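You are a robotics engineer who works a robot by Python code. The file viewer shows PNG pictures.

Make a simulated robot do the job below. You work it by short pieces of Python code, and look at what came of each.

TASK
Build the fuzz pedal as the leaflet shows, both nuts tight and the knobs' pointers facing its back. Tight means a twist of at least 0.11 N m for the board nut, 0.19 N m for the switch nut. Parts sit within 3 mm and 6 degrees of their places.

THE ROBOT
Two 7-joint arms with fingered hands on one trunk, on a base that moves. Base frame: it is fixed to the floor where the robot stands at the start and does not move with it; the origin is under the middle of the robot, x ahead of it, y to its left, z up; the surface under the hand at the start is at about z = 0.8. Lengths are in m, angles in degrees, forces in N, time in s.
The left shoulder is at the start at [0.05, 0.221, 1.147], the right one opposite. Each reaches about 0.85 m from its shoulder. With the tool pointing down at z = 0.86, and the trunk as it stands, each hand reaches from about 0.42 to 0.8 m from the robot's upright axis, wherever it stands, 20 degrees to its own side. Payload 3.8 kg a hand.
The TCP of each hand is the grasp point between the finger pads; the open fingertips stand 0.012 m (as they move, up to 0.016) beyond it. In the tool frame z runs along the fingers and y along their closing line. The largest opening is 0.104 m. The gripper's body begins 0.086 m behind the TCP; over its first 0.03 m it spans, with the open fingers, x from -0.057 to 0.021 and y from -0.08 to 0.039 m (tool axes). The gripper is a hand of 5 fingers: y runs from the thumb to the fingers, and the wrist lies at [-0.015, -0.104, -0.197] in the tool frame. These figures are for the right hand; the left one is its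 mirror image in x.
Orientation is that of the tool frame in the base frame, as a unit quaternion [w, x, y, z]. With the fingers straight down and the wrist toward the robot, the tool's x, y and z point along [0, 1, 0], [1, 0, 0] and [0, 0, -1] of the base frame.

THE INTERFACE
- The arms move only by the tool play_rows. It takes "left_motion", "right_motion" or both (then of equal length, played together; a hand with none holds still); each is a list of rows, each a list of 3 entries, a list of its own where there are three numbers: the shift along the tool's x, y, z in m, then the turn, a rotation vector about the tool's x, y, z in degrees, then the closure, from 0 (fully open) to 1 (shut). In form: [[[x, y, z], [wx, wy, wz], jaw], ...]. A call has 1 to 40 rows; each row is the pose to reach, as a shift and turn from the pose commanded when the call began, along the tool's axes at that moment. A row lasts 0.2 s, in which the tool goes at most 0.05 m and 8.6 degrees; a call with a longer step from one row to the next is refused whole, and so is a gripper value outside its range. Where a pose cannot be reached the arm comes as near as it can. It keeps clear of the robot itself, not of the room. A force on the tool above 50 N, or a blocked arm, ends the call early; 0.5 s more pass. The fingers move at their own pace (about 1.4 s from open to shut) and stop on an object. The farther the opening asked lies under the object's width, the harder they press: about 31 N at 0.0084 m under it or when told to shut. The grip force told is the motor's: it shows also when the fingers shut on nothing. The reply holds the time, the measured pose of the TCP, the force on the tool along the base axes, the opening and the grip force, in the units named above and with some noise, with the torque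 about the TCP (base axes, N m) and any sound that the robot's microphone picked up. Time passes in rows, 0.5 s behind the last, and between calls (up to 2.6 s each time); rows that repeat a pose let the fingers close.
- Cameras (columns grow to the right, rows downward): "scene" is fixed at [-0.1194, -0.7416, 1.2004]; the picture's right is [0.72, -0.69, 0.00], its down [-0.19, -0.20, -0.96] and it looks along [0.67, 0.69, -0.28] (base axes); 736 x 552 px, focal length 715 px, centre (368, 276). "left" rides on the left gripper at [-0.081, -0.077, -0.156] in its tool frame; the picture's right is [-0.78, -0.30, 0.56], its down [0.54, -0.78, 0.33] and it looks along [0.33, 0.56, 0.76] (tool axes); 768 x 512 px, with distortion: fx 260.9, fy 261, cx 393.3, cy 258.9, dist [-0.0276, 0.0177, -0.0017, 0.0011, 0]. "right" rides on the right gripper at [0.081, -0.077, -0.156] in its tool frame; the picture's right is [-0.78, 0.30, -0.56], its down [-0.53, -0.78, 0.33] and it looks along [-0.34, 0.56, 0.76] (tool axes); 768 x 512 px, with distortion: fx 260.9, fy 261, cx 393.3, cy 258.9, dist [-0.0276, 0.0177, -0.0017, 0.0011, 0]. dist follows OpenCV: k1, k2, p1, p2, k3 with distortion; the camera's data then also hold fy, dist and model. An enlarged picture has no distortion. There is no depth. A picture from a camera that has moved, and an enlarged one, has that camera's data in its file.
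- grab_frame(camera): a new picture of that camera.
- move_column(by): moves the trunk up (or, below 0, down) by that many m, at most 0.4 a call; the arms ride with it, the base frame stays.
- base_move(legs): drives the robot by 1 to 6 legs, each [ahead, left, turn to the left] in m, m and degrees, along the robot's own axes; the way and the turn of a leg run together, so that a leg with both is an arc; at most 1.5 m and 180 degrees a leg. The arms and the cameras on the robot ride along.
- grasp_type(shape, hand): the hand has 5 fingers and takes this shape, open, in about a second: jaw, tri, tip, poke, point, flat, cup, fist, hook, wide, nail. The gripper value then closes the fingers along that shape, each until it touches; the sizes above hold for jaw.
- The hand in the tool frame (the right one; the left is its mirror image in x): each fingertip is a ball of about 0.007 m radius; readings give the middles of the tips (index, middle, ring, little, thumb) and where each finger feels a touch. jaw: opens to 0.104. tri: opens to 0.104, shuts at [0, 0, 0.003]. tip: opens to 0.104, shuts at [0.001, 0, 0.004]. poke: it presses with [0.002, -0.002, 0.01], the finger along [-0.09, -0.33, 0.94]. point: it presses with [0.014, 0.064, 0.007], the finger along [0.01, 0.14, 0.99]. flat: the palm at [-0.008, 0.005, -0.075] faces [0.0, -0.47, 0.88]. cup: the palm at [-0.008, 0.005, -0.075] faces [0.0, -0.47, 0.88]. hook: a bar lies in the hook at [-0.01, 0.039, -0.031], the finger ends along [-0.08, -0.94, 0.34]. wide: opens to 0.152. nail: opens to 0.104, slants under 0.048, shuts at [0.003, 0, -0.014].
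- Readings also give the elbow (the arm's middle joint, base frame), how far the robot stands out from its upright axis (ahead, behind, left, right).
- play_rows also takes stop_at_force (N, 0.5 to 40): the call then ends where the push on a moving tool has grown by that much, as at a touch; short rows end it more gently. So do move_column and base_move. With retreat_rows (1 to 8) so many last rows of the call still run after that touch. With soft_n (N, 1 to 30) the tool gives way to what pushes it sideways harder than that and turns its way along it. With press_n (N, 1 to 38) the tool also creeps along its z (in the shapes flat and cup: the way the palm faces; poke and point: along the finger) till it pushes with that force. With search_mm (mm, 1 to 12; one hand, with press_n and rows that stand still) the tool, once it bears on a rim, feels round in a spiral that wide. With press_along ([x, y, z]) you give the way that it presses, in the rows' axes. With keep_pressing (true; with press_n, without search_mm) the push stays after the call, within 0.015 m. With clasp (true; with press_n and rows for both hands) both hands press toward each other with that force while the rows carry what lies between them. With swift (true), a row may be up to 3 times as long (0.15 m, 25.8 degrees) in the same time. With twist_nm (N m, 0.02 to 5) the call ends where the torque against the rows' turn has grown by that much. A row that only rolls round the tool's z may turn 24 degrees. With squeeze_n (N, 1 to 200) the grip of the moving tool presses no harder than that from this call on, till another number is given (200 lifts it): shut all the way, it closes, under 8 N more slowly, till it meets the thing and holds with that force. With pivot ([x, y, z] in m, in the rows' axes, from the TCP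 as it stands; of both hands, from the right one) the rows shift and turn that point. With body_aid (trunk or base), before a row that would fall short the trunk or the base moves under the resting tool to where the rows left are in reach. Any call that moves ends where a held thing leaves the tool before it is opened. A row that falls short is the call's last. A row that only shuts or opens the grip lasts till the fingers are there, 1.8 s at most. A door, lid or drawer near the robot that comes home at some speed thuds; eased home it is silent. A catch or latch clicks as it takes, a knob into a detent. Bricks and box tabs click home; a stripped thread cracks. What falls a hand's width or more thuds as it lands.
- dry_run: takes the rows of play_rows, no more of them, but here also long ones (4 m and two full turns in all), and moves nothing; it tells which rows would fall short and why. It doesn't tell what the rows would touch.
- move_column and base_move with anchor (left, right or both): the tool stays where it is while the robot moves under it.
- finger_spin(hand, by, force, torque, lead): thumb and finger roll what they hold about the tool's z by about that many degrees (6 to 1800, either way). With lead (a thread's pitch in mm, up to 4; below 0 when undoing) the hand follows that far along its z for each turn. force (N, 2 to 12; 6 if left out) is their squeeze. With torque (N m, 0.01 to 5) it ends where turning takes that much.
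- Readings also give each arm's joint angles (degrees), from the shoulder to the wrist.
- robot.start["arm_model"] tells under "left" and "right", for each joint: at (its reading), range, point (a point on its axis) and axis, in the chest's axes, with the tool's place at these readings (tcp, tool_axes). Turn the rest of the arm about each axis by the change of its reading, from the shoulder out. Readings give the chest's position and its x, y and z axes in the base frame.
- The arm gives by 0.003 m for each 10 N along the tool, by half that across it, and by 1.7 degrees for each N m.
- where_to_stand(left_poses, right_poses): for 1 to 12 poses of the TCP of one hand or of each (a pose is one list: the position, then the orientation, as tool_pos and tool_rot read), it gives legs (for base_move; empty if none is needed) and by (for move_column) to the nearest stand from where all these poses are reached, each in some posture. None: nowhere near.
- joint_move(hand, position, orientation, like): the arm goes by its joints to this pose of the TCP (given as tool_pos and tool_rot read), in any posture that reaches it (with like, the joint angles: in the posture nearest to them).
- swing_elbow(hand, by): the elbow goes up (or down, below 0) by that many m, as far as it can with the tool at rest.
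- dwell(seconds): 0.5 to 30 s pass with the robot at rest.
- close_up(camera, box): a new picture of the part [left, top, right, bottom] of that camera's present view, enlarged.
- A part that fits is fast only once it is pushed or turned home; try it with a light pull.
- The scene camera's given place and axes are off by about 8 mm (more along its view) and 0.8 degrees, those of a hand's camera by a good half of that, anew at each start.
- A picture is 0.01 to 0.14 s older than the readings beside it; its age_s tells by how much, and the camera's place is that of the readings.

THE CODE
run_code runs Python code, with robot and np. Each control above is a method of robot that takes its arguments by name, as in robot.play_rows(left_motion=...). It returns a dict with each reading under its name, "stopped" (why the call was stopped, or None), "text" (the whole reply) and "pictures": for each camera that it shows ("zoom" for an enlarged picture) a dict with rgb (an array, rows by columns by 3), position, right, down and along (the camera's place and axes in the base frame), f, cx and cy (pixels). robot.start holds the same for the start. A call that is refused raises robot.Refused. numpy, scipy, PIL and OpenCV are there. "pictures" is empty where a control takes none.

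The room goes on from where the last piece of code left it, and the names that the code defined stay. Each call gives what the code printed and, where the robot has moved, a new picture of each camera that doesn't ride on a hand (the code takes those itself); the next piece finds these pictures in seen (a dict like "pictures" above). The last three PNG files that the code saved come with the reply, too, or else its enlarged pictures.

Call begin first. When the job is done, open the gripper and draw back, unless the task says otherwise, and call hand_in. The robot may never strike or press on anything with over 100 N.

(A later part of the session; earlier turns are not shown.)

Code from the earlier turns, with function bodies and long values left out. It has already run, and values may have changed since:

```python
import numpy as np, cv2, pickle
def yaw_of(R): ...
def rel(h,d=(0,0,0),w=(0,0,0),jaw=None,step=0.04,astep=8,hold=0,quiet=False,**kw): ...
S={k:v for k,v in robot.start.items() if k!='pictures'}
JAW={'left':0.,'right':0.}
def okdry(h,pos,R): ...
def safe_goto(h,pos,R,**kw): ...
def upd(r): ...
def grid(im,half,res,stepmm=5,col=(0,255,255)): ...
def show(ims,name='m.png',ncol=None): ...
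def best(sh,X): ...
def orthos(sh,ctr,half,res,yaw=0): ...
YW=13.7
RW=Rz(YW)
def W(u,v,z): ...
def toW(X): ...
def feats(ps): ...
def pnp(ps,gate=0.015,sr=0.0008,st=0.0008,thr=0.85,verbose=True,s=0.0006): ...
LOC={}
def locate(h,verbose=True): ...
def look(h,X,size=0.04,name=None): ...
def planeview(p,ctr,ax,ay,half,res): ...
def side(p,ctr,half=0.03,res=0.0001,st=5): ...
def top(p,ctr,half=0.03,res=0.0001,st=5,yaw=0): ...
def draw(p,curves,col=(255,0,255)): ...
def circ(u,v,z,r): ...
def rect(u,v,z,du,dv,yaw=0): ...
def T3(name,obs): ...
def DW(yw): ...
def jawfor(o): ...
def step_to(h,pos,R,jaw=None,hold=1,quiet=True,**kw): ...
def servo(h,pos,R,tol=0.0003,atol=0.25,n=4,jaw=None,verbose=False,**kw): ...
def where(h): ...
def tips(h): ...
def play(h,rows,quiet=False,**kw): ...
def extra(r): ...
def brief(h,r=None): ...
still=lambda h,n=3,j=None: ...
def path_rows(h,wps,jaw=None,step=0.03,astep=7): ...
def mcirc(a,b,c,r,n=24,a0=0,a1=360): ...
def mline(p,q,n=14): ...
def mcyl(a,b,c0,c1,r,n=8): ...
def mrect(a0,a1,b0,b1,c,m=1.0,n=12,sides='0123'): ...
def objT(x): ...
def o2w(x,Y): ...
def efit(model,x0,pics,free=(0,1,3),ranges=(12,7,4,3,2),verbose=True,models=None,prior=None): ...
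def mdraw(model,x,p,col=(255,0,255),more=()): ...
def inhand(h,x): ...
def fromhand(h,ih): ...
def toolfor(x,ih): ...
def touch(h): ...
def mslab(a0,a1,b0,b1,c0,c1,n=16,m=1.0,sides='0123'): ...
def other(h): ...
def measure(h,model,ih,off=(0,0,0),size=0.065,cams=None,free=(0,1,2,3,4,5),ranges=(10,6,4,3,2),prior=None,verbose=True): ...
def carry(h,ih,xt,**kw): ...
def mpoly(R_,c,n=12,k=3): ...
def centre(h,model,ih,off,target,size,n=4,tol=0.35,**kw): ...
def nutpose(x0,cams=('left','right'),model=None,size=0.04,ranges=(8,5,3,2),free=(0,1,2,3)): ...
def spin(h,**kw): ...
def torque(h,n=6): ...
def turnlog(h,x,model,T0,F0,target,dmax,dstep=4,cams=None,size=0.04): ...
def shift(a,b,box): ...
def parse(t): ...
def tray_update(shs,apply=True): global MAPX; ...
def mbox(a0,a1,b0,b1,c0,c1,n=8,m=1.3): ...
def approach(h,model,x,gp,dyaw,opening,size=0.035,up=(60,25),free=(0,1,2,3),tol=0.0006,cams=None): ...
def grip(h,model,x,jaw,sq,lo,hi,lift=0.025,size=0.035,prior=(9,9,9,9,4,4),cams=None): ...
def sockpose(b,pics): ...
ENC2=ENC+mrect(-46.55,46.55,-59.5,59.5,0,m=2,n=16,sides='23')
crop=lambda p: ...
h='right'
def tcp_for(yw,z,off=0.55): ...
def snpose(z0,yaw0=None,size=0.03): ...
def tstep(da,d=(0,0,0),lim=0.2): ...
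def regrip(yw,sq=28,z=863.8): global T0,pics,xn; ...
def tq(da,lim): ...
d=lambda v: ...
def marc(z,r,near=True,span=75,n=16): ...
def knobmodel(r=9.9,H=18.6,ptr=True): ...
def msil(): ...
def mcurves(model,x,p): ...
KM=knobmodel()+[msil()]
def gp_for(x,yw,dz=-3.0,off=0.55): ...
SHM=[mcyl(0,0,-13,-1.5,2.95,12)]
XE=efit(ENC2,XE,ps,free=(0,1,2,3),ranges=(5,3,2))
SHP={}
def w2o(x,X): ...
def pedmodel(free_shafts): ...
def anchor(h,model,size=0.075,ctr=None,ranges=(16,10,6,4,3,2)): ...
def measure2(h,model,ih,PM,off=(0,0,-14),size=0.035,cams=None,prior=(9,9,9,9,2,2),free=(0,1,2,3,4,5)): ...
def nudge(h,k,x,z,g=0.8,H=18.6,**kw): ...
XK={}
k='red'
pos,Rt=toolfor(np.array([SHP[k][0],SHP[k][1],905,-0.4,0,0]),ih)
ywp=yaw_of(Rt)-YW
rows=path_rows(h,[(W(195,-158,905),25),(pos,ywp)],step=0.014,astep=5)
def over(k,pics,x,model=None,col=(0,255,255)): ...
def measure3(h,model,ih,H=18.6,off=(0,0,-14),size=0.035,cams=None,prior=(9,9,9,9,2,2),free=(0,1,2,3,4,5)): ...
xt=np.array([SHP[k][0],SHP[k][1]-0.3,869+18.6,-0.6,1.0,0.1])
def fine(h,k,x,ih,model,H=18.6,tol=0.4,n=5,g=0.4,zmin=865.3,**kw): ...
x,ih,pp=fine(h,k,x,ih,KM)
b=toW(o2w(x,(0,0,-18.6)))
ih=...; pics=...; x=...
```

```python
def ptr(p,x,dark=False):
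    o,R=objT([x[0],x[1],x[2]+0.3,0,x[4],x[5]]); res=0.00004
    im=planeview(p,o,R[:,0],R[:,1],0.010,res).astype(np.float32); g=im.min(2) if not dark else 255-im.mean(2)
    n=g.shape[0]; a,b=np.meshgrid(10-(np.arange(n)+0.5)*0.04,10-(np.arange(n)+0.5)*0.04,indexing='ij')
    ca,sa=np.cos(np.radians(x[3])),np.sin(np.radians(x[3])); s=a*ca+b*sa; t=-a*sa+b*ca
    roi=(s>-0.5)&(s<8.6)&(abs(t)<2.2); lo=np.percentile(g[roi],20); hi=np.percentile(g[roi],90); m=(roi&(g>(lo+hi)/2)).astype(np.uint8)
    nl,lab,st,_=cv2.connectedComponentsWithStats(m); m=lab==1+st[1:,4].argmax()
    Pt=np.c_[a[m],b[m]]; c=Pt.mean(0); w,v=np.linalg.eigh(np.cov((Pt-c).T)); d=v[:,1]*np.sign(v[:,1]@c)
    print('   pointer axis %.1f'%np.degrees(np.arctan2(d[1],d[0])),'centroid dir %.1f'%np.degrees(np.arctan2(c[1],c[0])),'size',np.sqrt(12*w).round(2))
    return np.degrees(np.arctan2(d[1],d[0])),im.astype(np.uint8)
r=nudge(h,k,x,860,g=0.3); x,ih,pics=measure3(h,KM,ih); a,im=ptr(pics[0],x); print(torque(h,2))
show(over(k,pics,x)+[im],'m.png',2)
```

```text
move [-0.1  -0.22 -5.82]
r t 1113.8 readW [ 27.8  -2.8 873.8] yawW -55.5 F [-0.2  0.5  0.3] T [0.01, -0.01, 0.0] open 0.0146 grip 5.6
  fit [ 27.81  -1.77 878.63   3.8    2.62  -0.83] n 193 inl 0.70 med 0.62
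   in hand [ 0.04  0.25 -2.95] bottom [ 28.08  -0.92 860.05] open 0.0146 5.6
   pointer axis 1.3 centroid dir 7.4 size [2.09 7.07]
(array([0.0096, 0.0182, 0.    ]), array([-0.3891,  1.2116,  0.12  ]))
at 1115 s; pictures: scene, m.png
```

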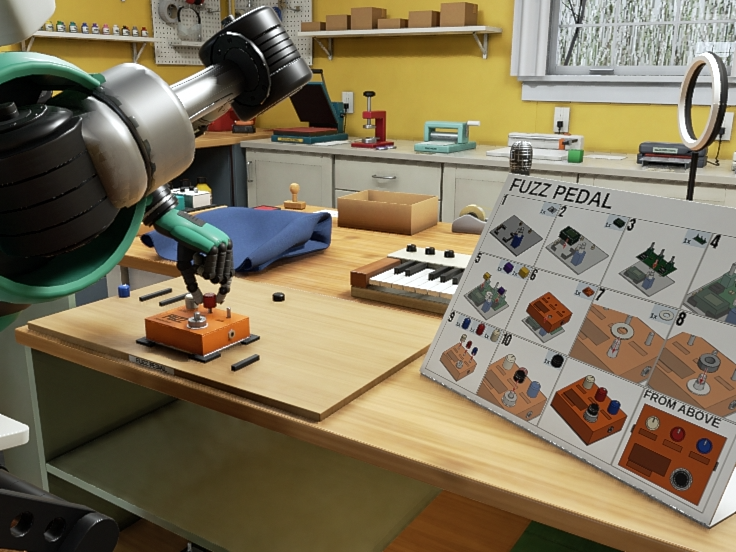

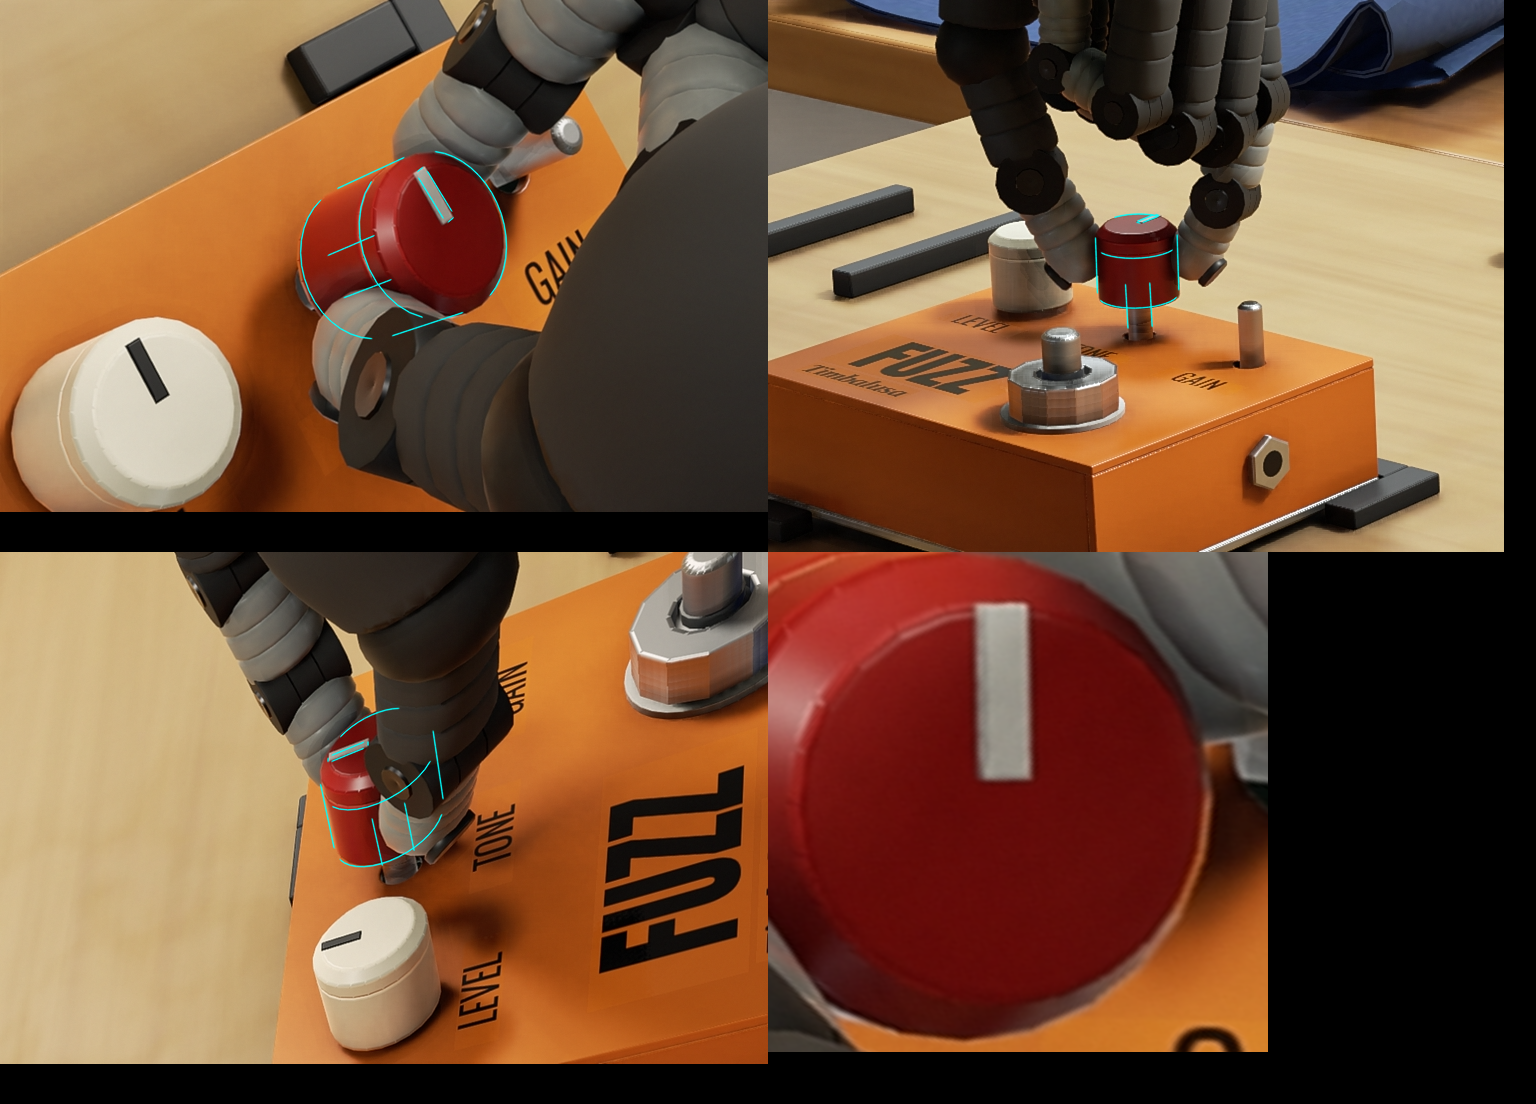

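```python
r=rel(h,RW@np.array([0,0.1,-4])/1000,[0,0,-1.6],step=0.001,hold=2,stop_at_force=3)
x[3]=0; ih=(ih[0],LOC[h]['R'].T@objT([0,0,0,1.3,1,0])[1])
x,ih,pics=measure3(h,KM,ih); a,im=ptr(pics[0],x)
if abs(a+0.4)<2.5 and not r['stopped']:
    r=nudge(h,k,x,851,g=0.2,f=3)
    r=rel(h,[0,0,-0.0016],step=0.0004,hold=3,stop_at_force=5); touch(h)
    x,ih,pics=measure3(h,KM,ih); a,im=ptr(pics[0],x)
show([mdraw(KM,x,p,(0,255,255)) for p in pics]+[im],'m.png',2)
```

```text
r t 1116.6 readW [ 27.5  -3.  869.4] yawW -57.1 F [0.5 1.5 1. ] T [0.02, 0.01, 0.0] open 0.0141 grip 6.0
  fit [ 26.83  -2.05 874.73   3.88   2.73  -2.11] n 224 inl 0.71 med 0.60
   in hand [-0.11  0.22 -2.76] bottom [ 27.52  -1.16 856.16] open 0.0141 6.0
   pointer axis 1.5 centroid dir 2.2 size [2.07 7.06]
   move [ 0.02 -0.05 -5.16]
r t 1118.2 readW [ 27.1  -3.2 866.6] yawW -57.1 F [-0.1 -0.1 -2.8] T [-0.02, -0.02, -0.02] open 0.0152 grip 5.9
   > heard: snap
   > stopped in row 5 (right hand): the force on the tool changed by as much as was asked; the commanded pose now lies on the row's line, as far along as the tool got
r t 1119.4 readW [ 28.1  -1.9 863.8] yawW -57.2 F [-2.9 -0.5 -5.3] T [-0.04, 0.01, -0.02] open 0.0152 grip 6.0
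   > stopped in row 3 (right hand): the force on the tool changed by as much as was asked; the commanded pose now lies on the row's line, as far along as the tool got
  touch [[0.001, 0.0084, 0.0046], None, None, None, [0.0002, -0.0093, 0.002]]
  fit [ 27.14  -2.34 867.07   2.13  -4.15  -2.13] n 121 inl 0.74 med 0.45
   in hand [ 0.25  0.48 -2.34] bottom [ 27.83  -3.68 848.53] open 0.0152 6.0
   pointer axis 7.7 centroid dir -12.7 size [2.34 7.46]
at 1119 s; pictures: scene, m.png
```

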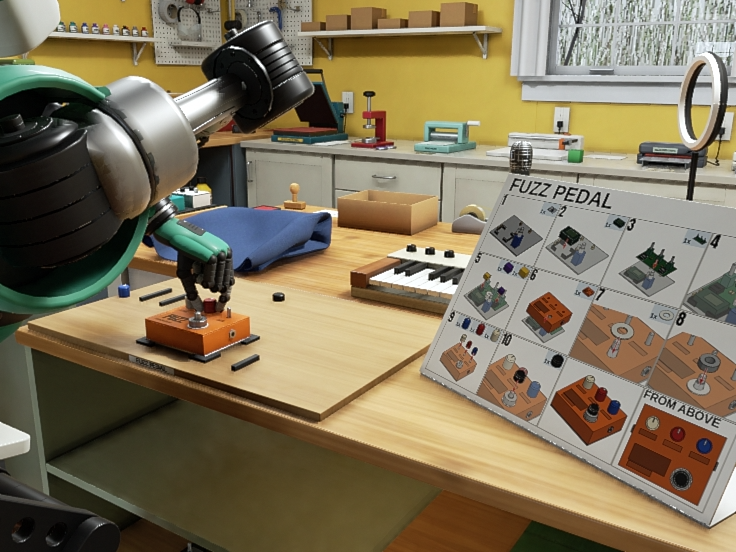

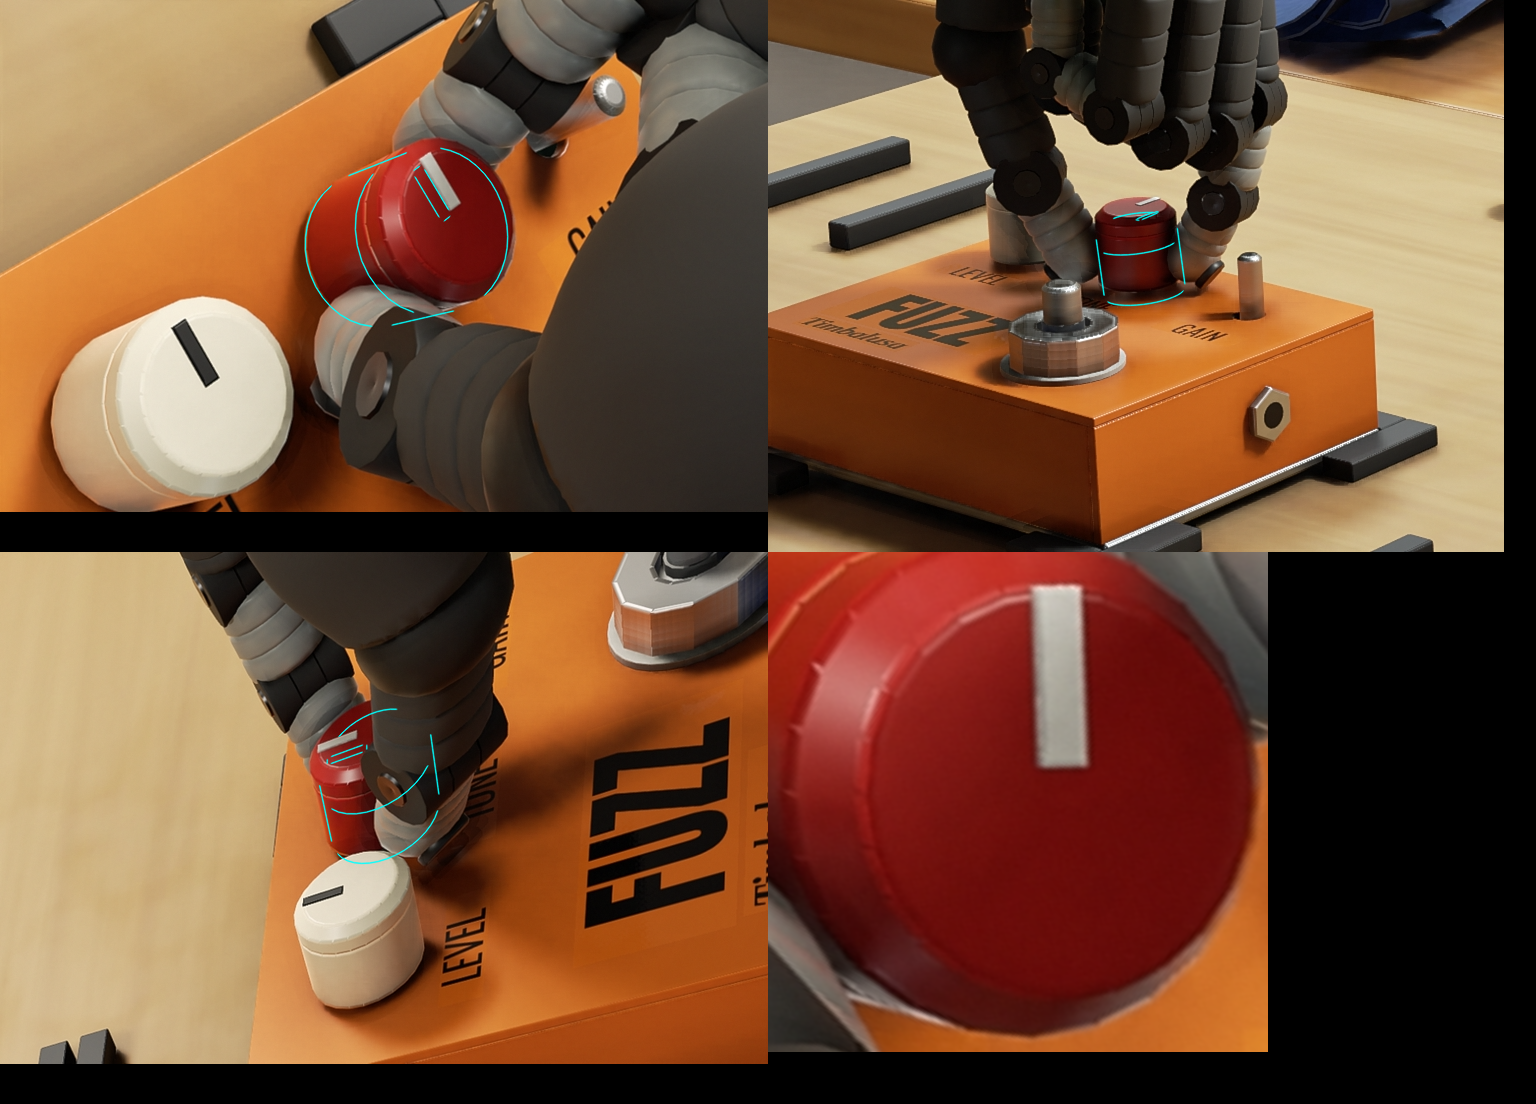

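```python
r=rel(h,[0,0,0.0],jaw=jawfor(23.5),hold=3); touch(h)
rel(h,[0,0,0.05],step=0.005,hold=2,stop_at_force=4)
locate('left',verbose=False); locate(h,verbose=False)
x=np.array([27.6,-1.3,870.7,1,0,0]); pics=[look(c,o2w(x,(0,0,-8)),0.035) for c in ('right','scene','left')]
XK['red']=x=efit(KM,x,pics,free=(0,1,2,3),ranges=(6,4,3,2)); a,im=ptr(pics[0],x); a2,im2=ptr(pics[2],x)
ps=[look('scene',o2w(XE,(0,0,-5)),0.08),look(h,o2w(XE,(0,0,-5)),0.09)]
XE=efit(ENC2[:1],XE,ps,free=(0,1,2,3),ranges=(5,3,2))
show([mdraw(KM,x,p,(0,255,255)) for p in pics]+[im],'m.png',2)
```

```text
r t 1121.7 readW [ 26.1  -3.  865.8] yawW -57.1 F [ 0.   0.1 -0.4] T [-0.02, -0.01, -0.03] open 0.0233 grip 0.2
  touch None
r t 1124.3 readW [ 28.9  -4.1 914.9] yawW -57.1 F [ 0.1 -0.4  0.3] T [0.0, -0.02, -0.01] open 0.0233 grip 0.1
  fit [ 28.21  -1.48 870.73  -0.63   0.     0.  ] n 256 inl 0.72 med 0.51
   pointer axis 1.1 centroid dir 1.1 size [2.04 7.14]
   pointer axis 0.7 centroid dir -2.7 size [1.92 7.  ]
  fit [  2.21  -0.97 849.37   0.06   0.32  -0.16] n 119 inl 0.75 med 0.49
at 1124 s; pictures: scene, m.png
```

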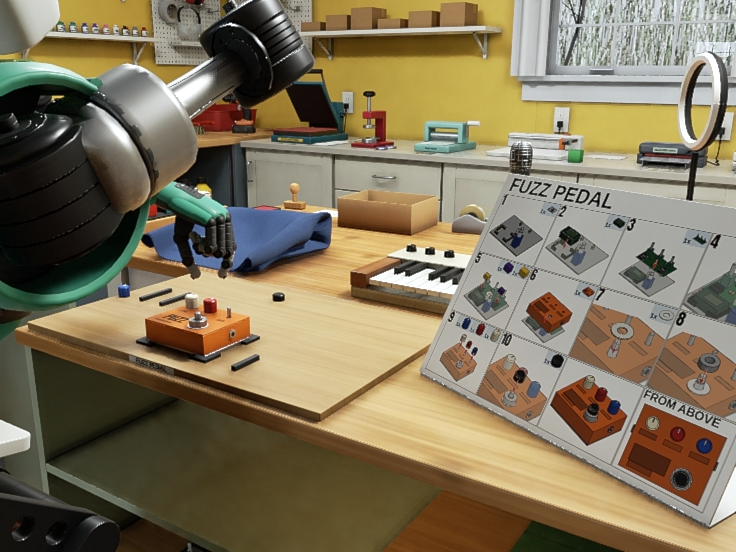

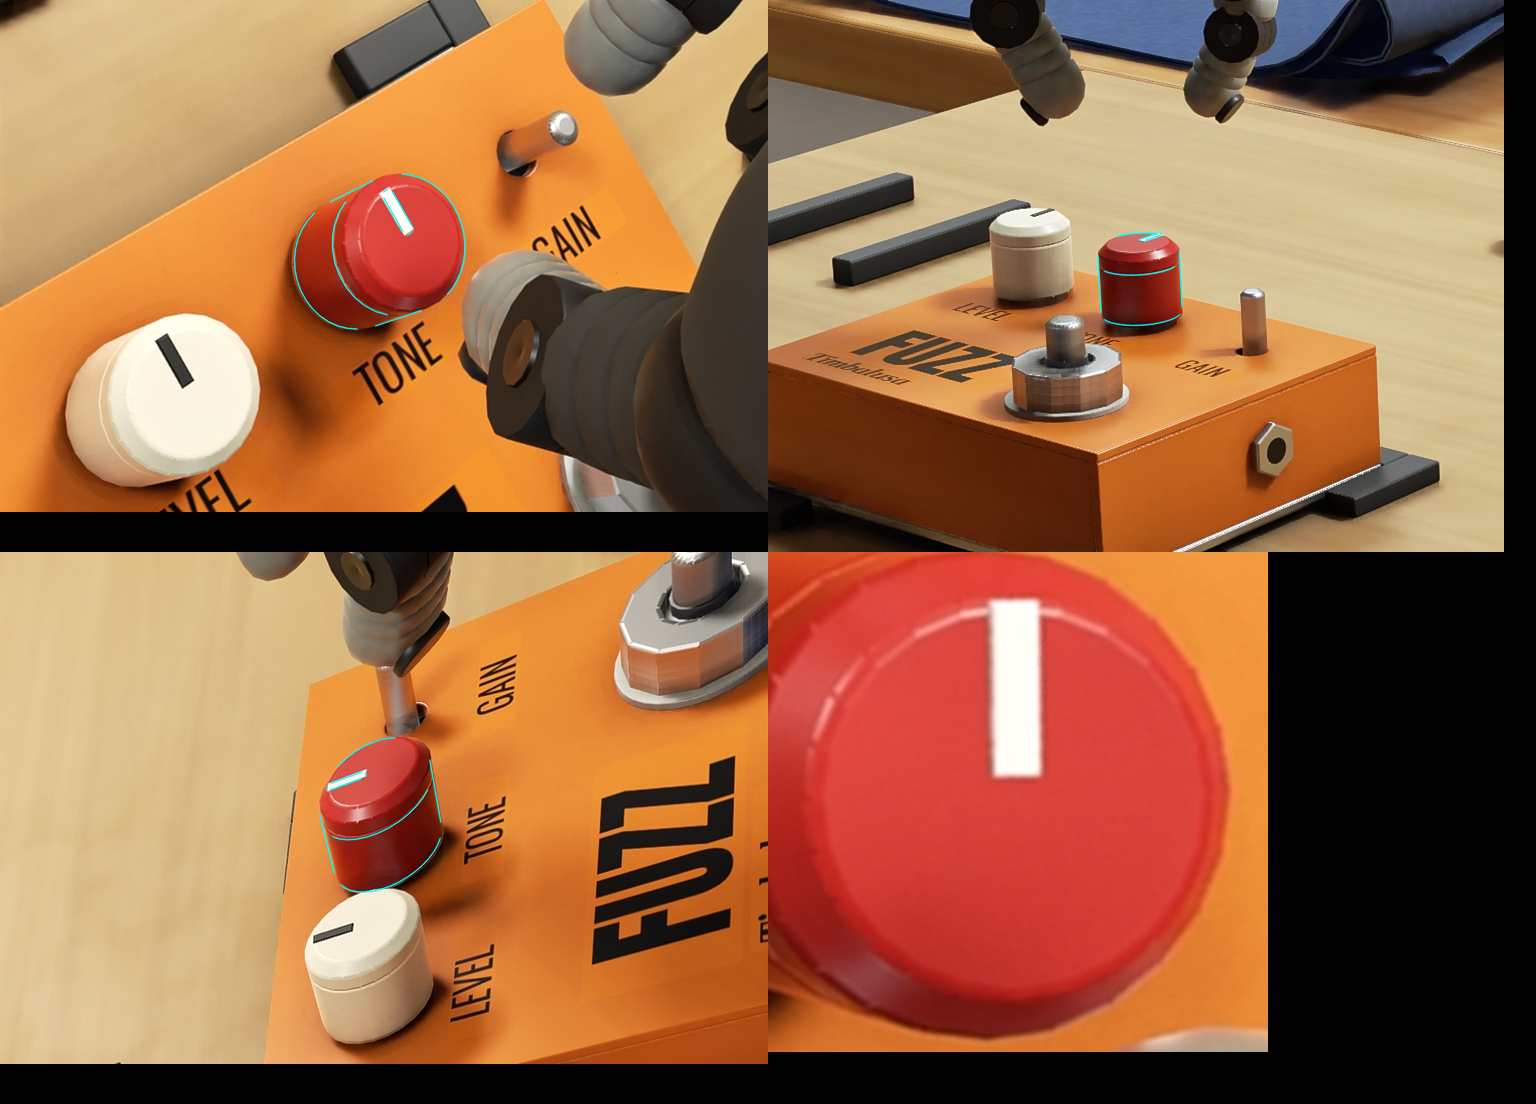

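```python
r=safe_goto('right',W(60,-235,945),DW(15),jaw=jawfor(31))
h='left'
upd(robot.grasp_type(shape='tip',hand=h)); JAW[h]=0
r=safe_goto(h,W(87,268,895),DW(10),jaw=jawfor(30),hold=4)
locate(h); X=W(87,268,824); pics=[look(h,X,0.035),look('scene',X,0.03)]
show([pics[0]['rgb'],pics[1]['rgb'],top(pics[0],W(87,268,831.6),0.025,0.0001)],'m.png',2)
```

```text
r t 1127.1 readW [  59.6 -235.6  944. ] yawW 14.7 F [ 0.1 -0.   0.7] T [0.0, 0.02, -0.03] open 0.0305 grip 0.0
l t 1130.9 readW [ 87.5 267.4 894.6] yawW 10.2 F [ 0.2  0.2 -0.4] T [0.0, 0.0, 0.01] open 0.0302 grip 0.1
  pnp 198 near 0 of 350 rot [ 0.09 -0.07  0.02] shift [ 0.12 -0.13  0.31] sd [0.47 0.59 0.47]
  tool W [ 88.21 267.42 895.19] yawW 10.22 tilt [ 0.27 -0.01]  reading W [ 87.5 267.4 894.6]
at 1131 s; pictures: scene, m.png
```

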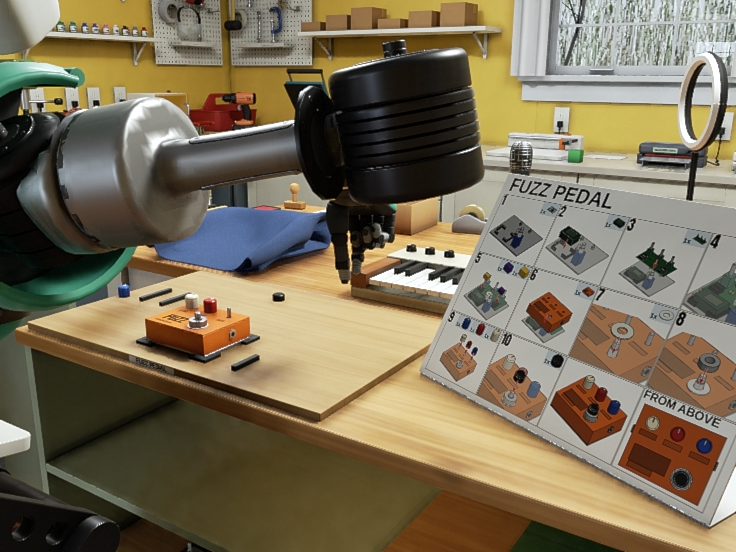

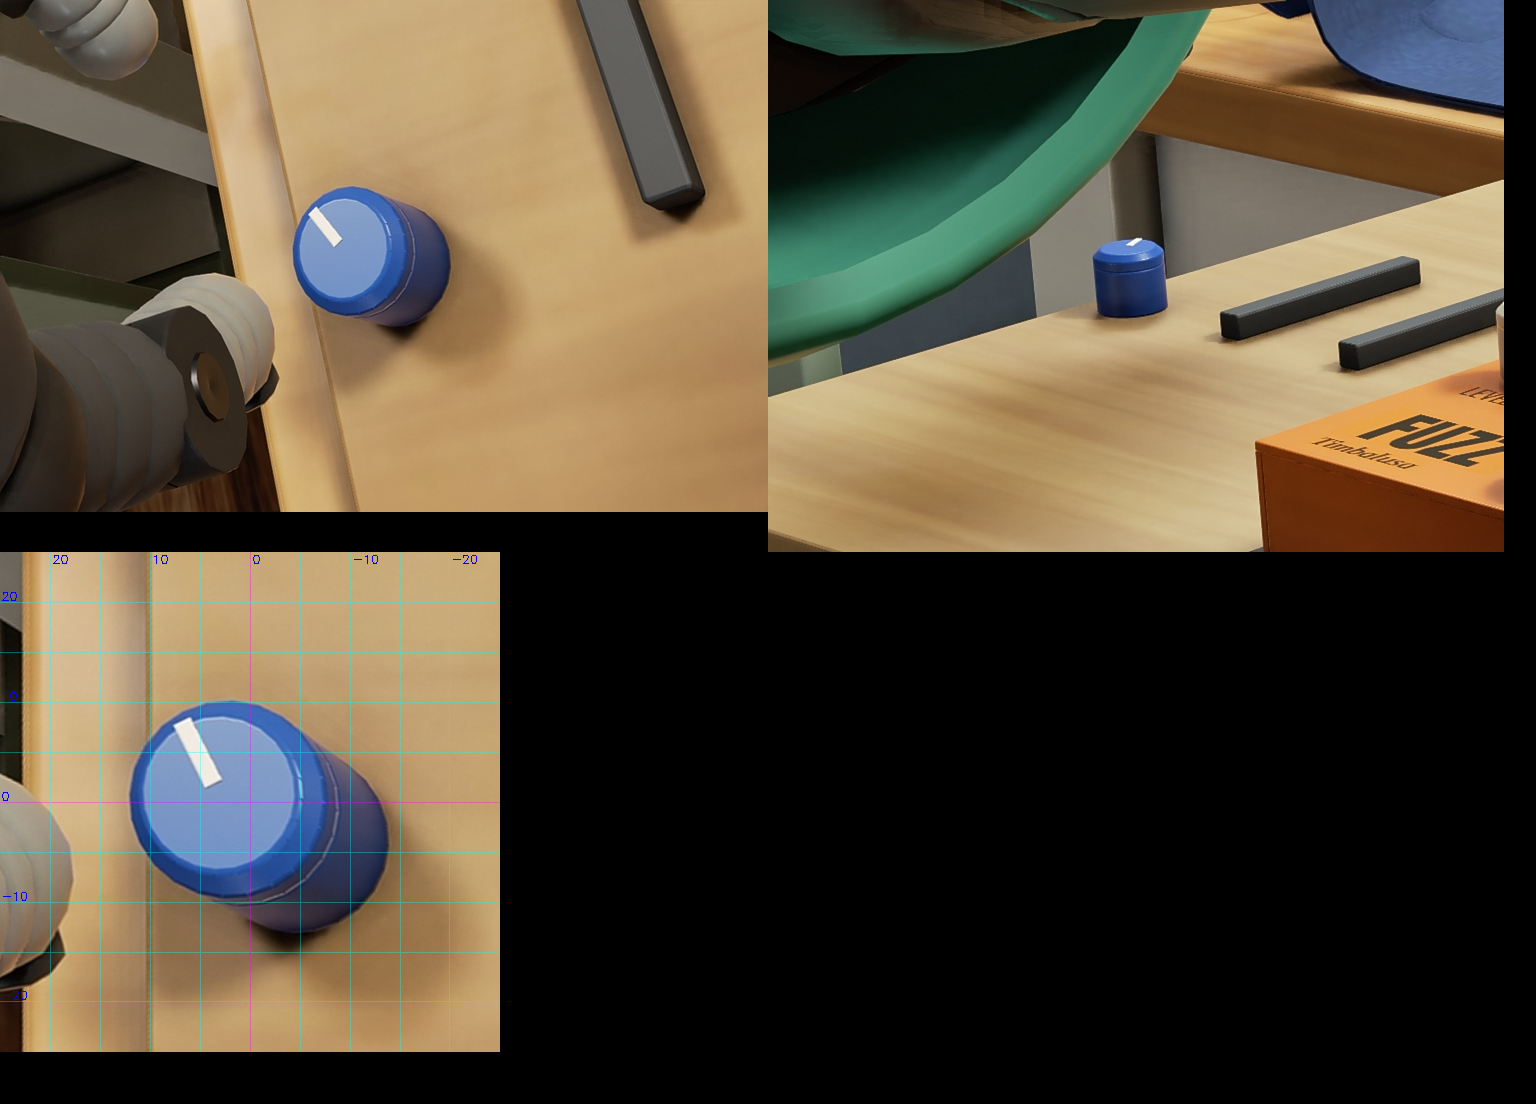

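```python
x=efit(KM,[87.9,271,831.5,27,0,0],pics,free=(0,1,2,3),ranges=(6,4,3,2)); a,im=ptr(pics[0],x)
yw=8
print(okdry(h,W(x[0],x[1],828),DW(yw)),okdry(h,W(27.6,-39.4,866),DW(yw-x[3]-2)))
x,pics,ok=approach(h,KM,x,gp_for(x,yw,dz=-3.0,off=-0.4),yw-x[3],30,cams=['left','scene'],tol=0.0005,up=(50,22)); print(ok)
print('in hand',inhand(h,x)[0]*1000, S['left_fingertips'])
s=look('scene',o2w(x,(0,0,-3)),0.03)
show([mdraw(KM,x,pics[0],(0,255,255)),mdraw(KM,x,s,(0,255,255))],'m.png',2)
```

```text
fit [ 87.82 271.1  831.64  26.2    0.     0.  ] n 172 inl 0.66 med 0.60
   pointer axis 27.0 centroid dir 26.0 size [1.88 6.94]
(True, 'every row is in reach') (True, 'every row is in reach')
  fit [ 86.66 270.22 831.71  25.98   0.     0.  ] n 167 inl 0.74 med 0.59
l W [ 86.85 271.07 829.09] yawW 7.95 tilt [0.07 0.04] read [ 86.3 270.7 827.8] F [0.7 0.  1.2] open 0.0302 grip 0.0
  fit [ 86.99 271.61 831.71  25.82   0.     0.  ] n 85 inl 0.80 med 0.51
  index [108.6 273.7 825.7] middle [ 83.  279.1 875.9] thumb [ 63.8 267.9 826.4] mid [ 86.2 270.8 826. ] {}
False
in hand [ 0.5159  0.2218 -2.6222] [[-0.0004, 0.0219, 0.0034], [0.0085, -0.0026, -0.0468], [0.0237, -0.0072, -0.0554], [0.0374, -0.0085, -0.062], [0.0, -0.0233, 0.0027]]
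at 1136 s; pictures: scene, m.png
```

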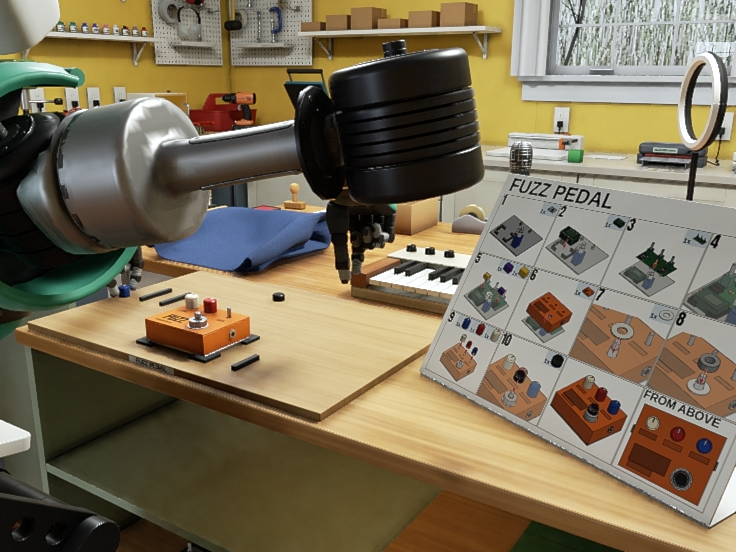

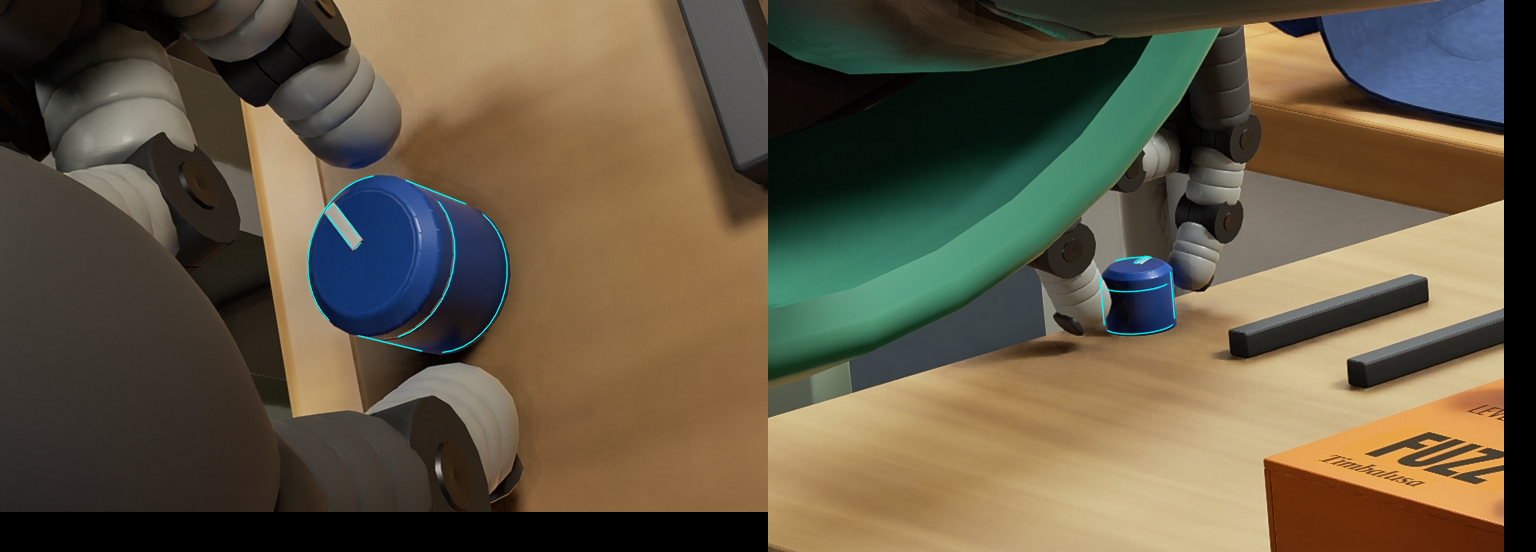

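```python
r=rel(h,RW@np.array([0.2,0.5,-0.4])/1000,hold=2,quiet=True); locate(h,verbose=False)
p=look(h,o2w(x,(0,0,-3)),0.035); x=efit(KM,x,[p],free=(0,1,3),ranges=(8,4,3,2)); e=inhand(h,x)[0]*1000; print(e)
ims=[mdraw(KM,x,p,(0,255,255))]
if -1.4<e[0]<0.5:
    r=rel(h,jaw=jawfor(13),hold=3,squeeze_n=6); locate(h,verbose=False); tips(h)
    p=look(h,o2w(x,(0,0,-3)),0.035); x=efit(KM,x,[p],free=(0,1),ranges=(12,6,4),verbose=False); x=efit(KM,x,[p],free=(0,1,3),ranges=(4,3,2)); ih=inhand(h,x); print(ih[0]*1000)
    ims.append(mdraw(KM,x,p,(0,255,255)))
show(ims,'m.png',2)
```

```text
fit [ 87.41 271.03 831.71  25.68   0.     0.  ] n 91 inl 0.75 med 0.54
[-0.7081 -0.4371 -4.1879]
l t 1138.9 readW [ 86.4 272.  828. ] yawW 8.1 F [0.1 0.1 0. ] T [0.02, -0.02, 0.0] open 0.0156 grip 5.8
  index [102.  273.4 823.7] middle [ 83.4 279.6 884.4] thumb [ 71.7 269.5 825.2] mid [ 86.8 271.5 824.5] {'left_touch': [[0.0008, 0.0087, 0.0024], None, None, None, [-0.0007, -0.0099, 0.0002]]}
  fit [ 86.99 271.54 831.71  25.85   0.     0.  ] n 79 inl 0.65 med 0.64
[-0.2963 -0.8874 -4.2039]
at 1139 s; pictures: scene, m.png
```

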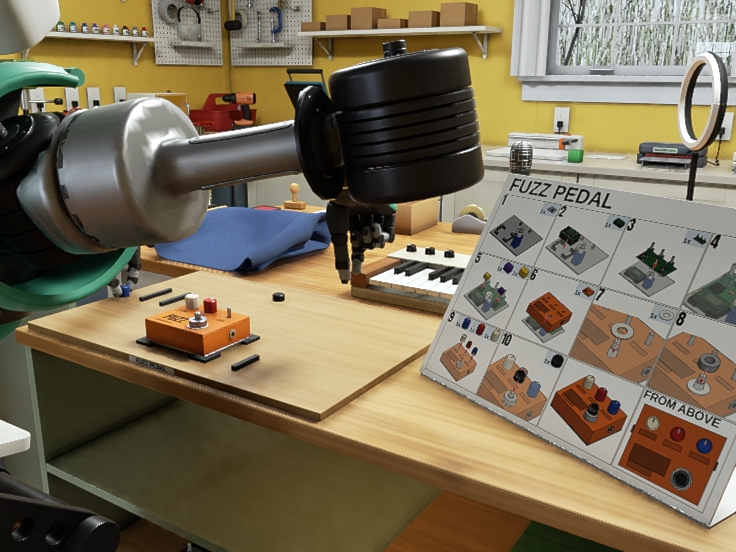

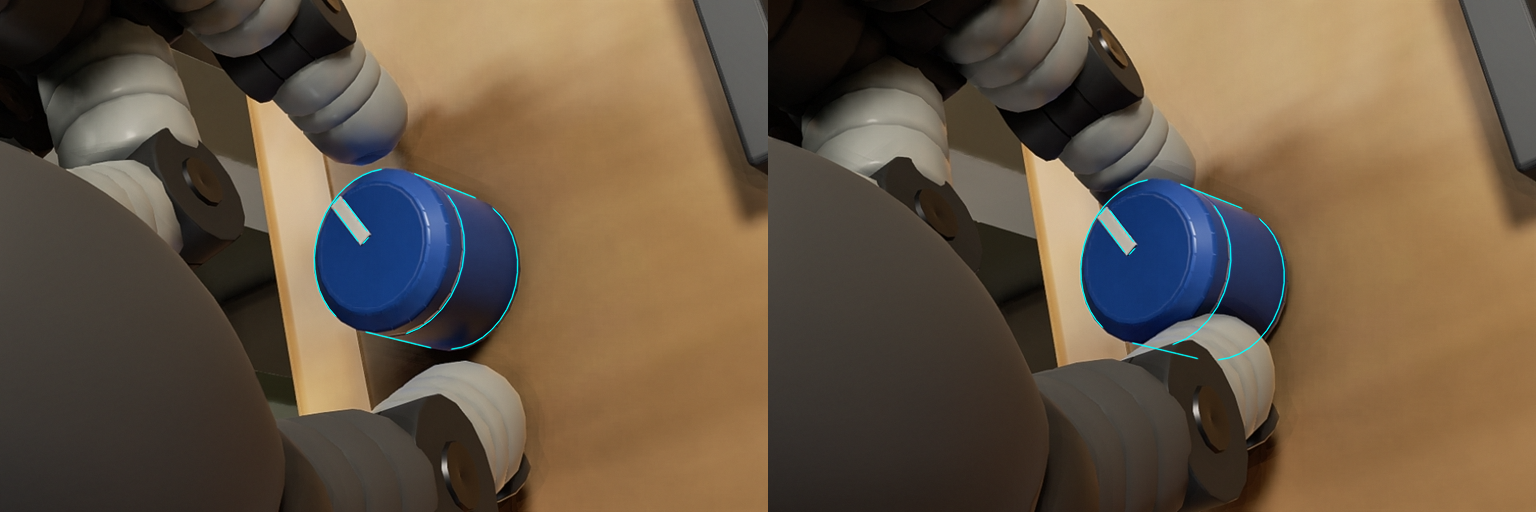

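```python
k='blue'
r=rel(h,RW@np.array([0,-0.008,0.03]),step=0.004,hold=2); touch(h)
assert 13<S[h+'_opening']*1000<22 and S[h+'_gripper_force']>4
x,ih,pics=measure(h,KM,ih,(0,0,-6),size=0.03,cams=['left','scene'],prior=(9,9,9,9,3,3)); print(ih[0]*1000)
pos,Rt=toolfor(np.array([SHP[k][0],SHP[k][1],908,0,0,0]),ih); ywp=yaw_of(Rt)-YW; print(toW(pos),ywp,np.degrees(RW.T@Rt[:,2])[:2])
rows=path_rows(h,[(W(90,215,912),4),(pos,ywp)],step=0.014,astep=5)
tx=robot.dry_run(left_motion=rows)['text'].split('\n')[0]; print(len(rows),tx); assert 'every row' in tx
r=play(h,rows+[rows[-1]]*2)
locate(h); locate('right')
pp=[look(c,W(*SHP[k][:2],860),0.035) for c in ('left','scene','right')]
SHP[k]=efit(SHM,SHP[k],pp,free=(0,1),ranges=(6,4,3,2),prior=(0.7,0.7,1,1,1,1))
x,ih,pics=measure(h,KM,ih,(0,0,-22),size=0.05,cams=['left','scene','right'],prior=(9,9,9,9,4,4)); print(ih[0]*1000); ptr(pics[0],x)
show(over(k,pics,x),'m.png',2)
```

```text
l t 1141.1 readW [ 86.2 264.9 858.8] yawW 8.1 F [-0.   0.1 -0.2] T [0.0, 0.0, -0.01] open 0.0156 grip 6.4
  touch [[0.0003, 0.0088, 0.0025], None, None, None, [-0.0007, -0.0102, 0.0006]]
  fit [ 87.54 263.48 862.99  28.2   -0.32   1.47] n 146 inl 0.79 med 0.54
[ 0.0884 -0.3796 -3.5254]
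[ 27.8519 -39.6349 904.4861] -20.222411290400622 [ 1.5123 -0.4101]
25 every row is in reach
l t 1146.7 readW [ 28.  -40.9 905.5] yawW -20.5 F [ 0.1 -0.4 -0.5] T [0.01, -0.03, -0.02] open 0.0156 grip 5.7
  pnp 178 near 9 of 328 rot [ 0.01 -0.04  0.05] shift [0.15 1.14 0.02] sd [0.24 0.27 0.29]
  tool W [ 28.48 -40.29 905.26] yawW -20.39 tilt [-0.27  0.  ]  reading W [ 28.  -40.9 905.5]
  pnp 189 near 48 of 446 rot [0.01 0.01 0.06] shift [-1.03  0.08 -0.28] sd [0.16 0.18 0.19]
  tool W [  57.92 -234.5   945.65] yawW 14.72 tilt [-0.17 -0.2 ]  reading W [  59.5 -235.7  943.9]
  fit [ 28.12 -39.69 864.8    0.     0.     0.  ] n 74 inl 1.00 med 0.10
  fit [ 27.7  -40.22 910.07  -3.05  -0.89   3.03] n 223 inl 0.77 med 0.49
[-0.1826 -0.7737 -4.7609]
   pointer axis -1.5 centroid dir -7.3 size [1.92 4.64]
at 1147 s; pictures: scene, m.png
```

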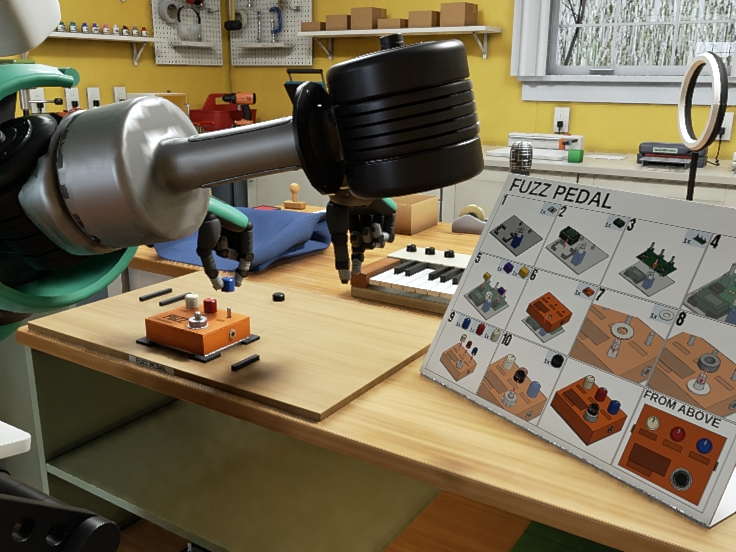

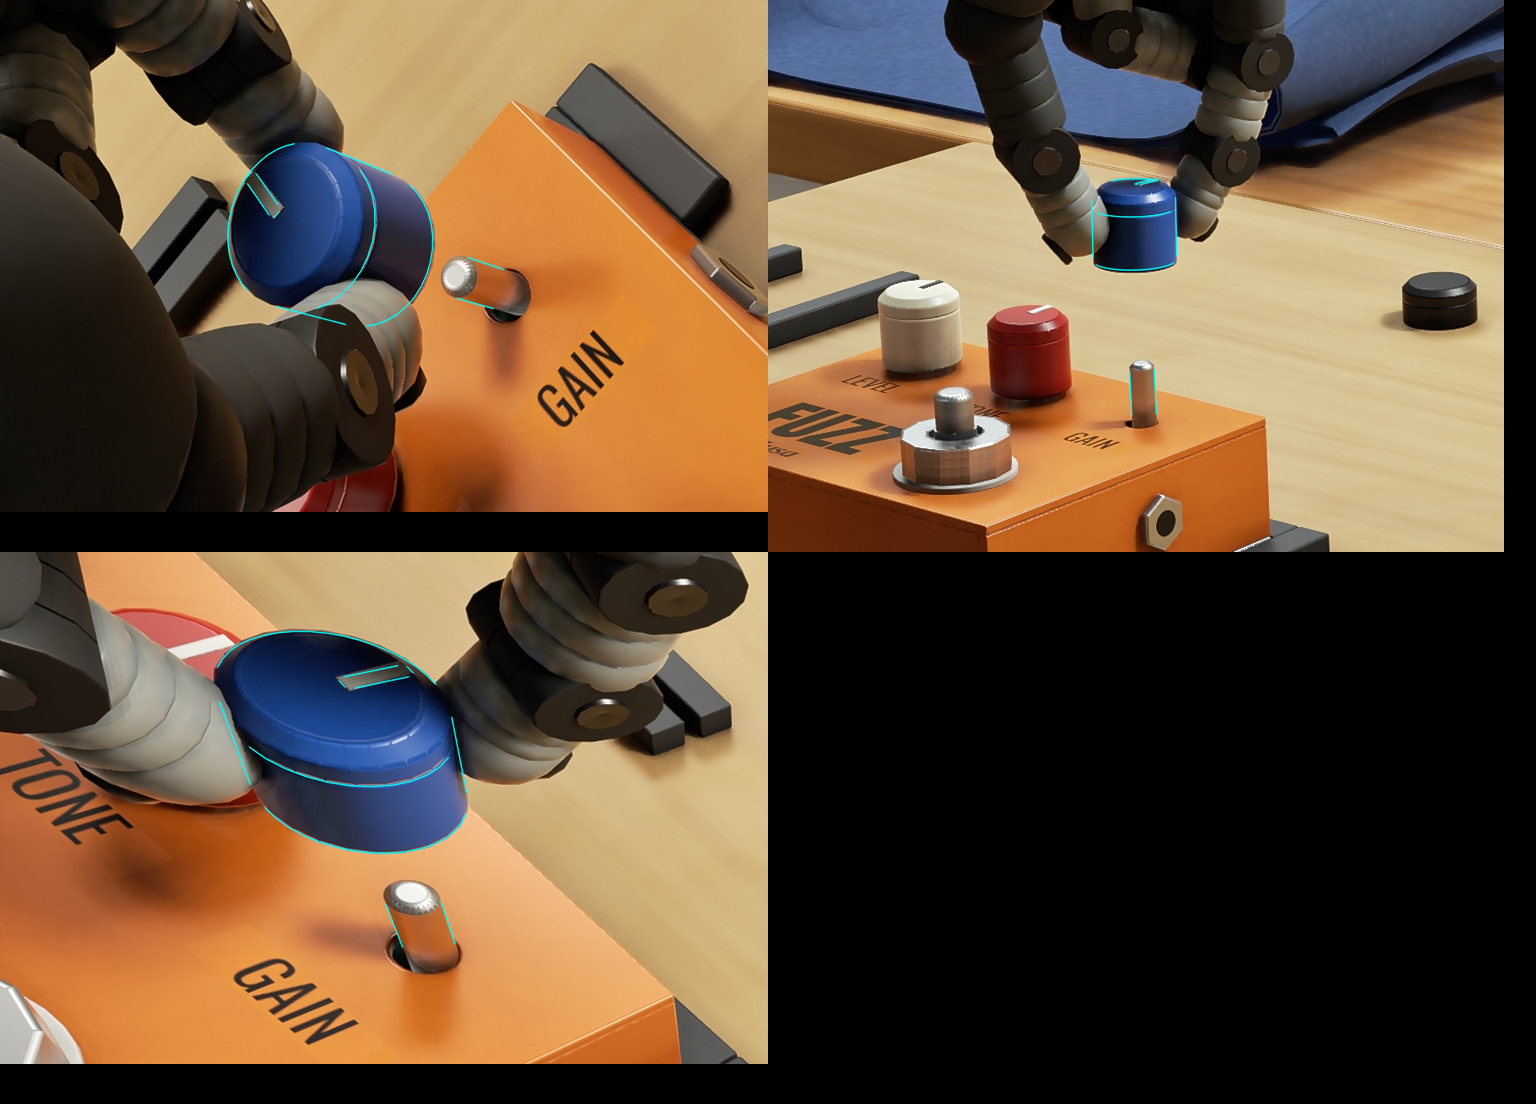

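```python
xt=np.array([SHP[k][0],SHP[k][1],869.5+18.6,-0.8,0.1,0.3])
r=carry(h,ih,xt,step=0.003,astep=1,hold=3,stop_at_force=2)
x,ih,pics=measure3(h,KM,ih); ptr(pics[2],x)
nudge(h,k,x,866.5,g=0.6,quiet=True); x,ih,pics=measure3(h,KM,ih)
x,ih,pp=fine(h,k,x,ih,KM,tol=0.5,n=3); pics=pp or pics
a,im=ptr(pics[2],x)
show(over(k,pics,x)+[im],'m.png',2)
```

```text
fit [ 28.19 -39.55 887.91   0.91   1.41  -0.15] n 222 inl 0.70 med 0.56
   in hand [-0.65 -1.07 -5.19] bottom [ 28.24 -39.09 869.32] open 0.0156 6.2
   pointer axis -1.0 centroid dir 2.4 size [1.97 4.59]
   move [-0.07 -0.36 -2.82]
  fit [ 27.34 -39.33 884.51   2.01   1.08  -0.9 ] n 224 inl 0.74 med 0.51
   in hand [-0.23 -0.57 -4.31] bottom [ 27.63 -38.98 865.91] open 0.0156 5.9
  fit [ 27.22 -39.49 884.67   1.76   1.2   -1.49] n 217 inl 0.74 med 0.54
   in hand [-0.36 -0.67 -4.56] bottom [ 27.7  -39.1  866.08] open 0.0156 6.1
  fit [ 28.4  -40.   884.25   2.18   1.01  -0.23] n 228 inl 0.70 med 0.57
   in hand [-0.34 -0.56 -4.18] bottom [ 28.47 -39.68 865.65] open 0.0156 5.9
   pointer axis -0.0 centroid dir -1.7 size [2.01 4.67]
at 1153 s; pictures: scene, m.png
```

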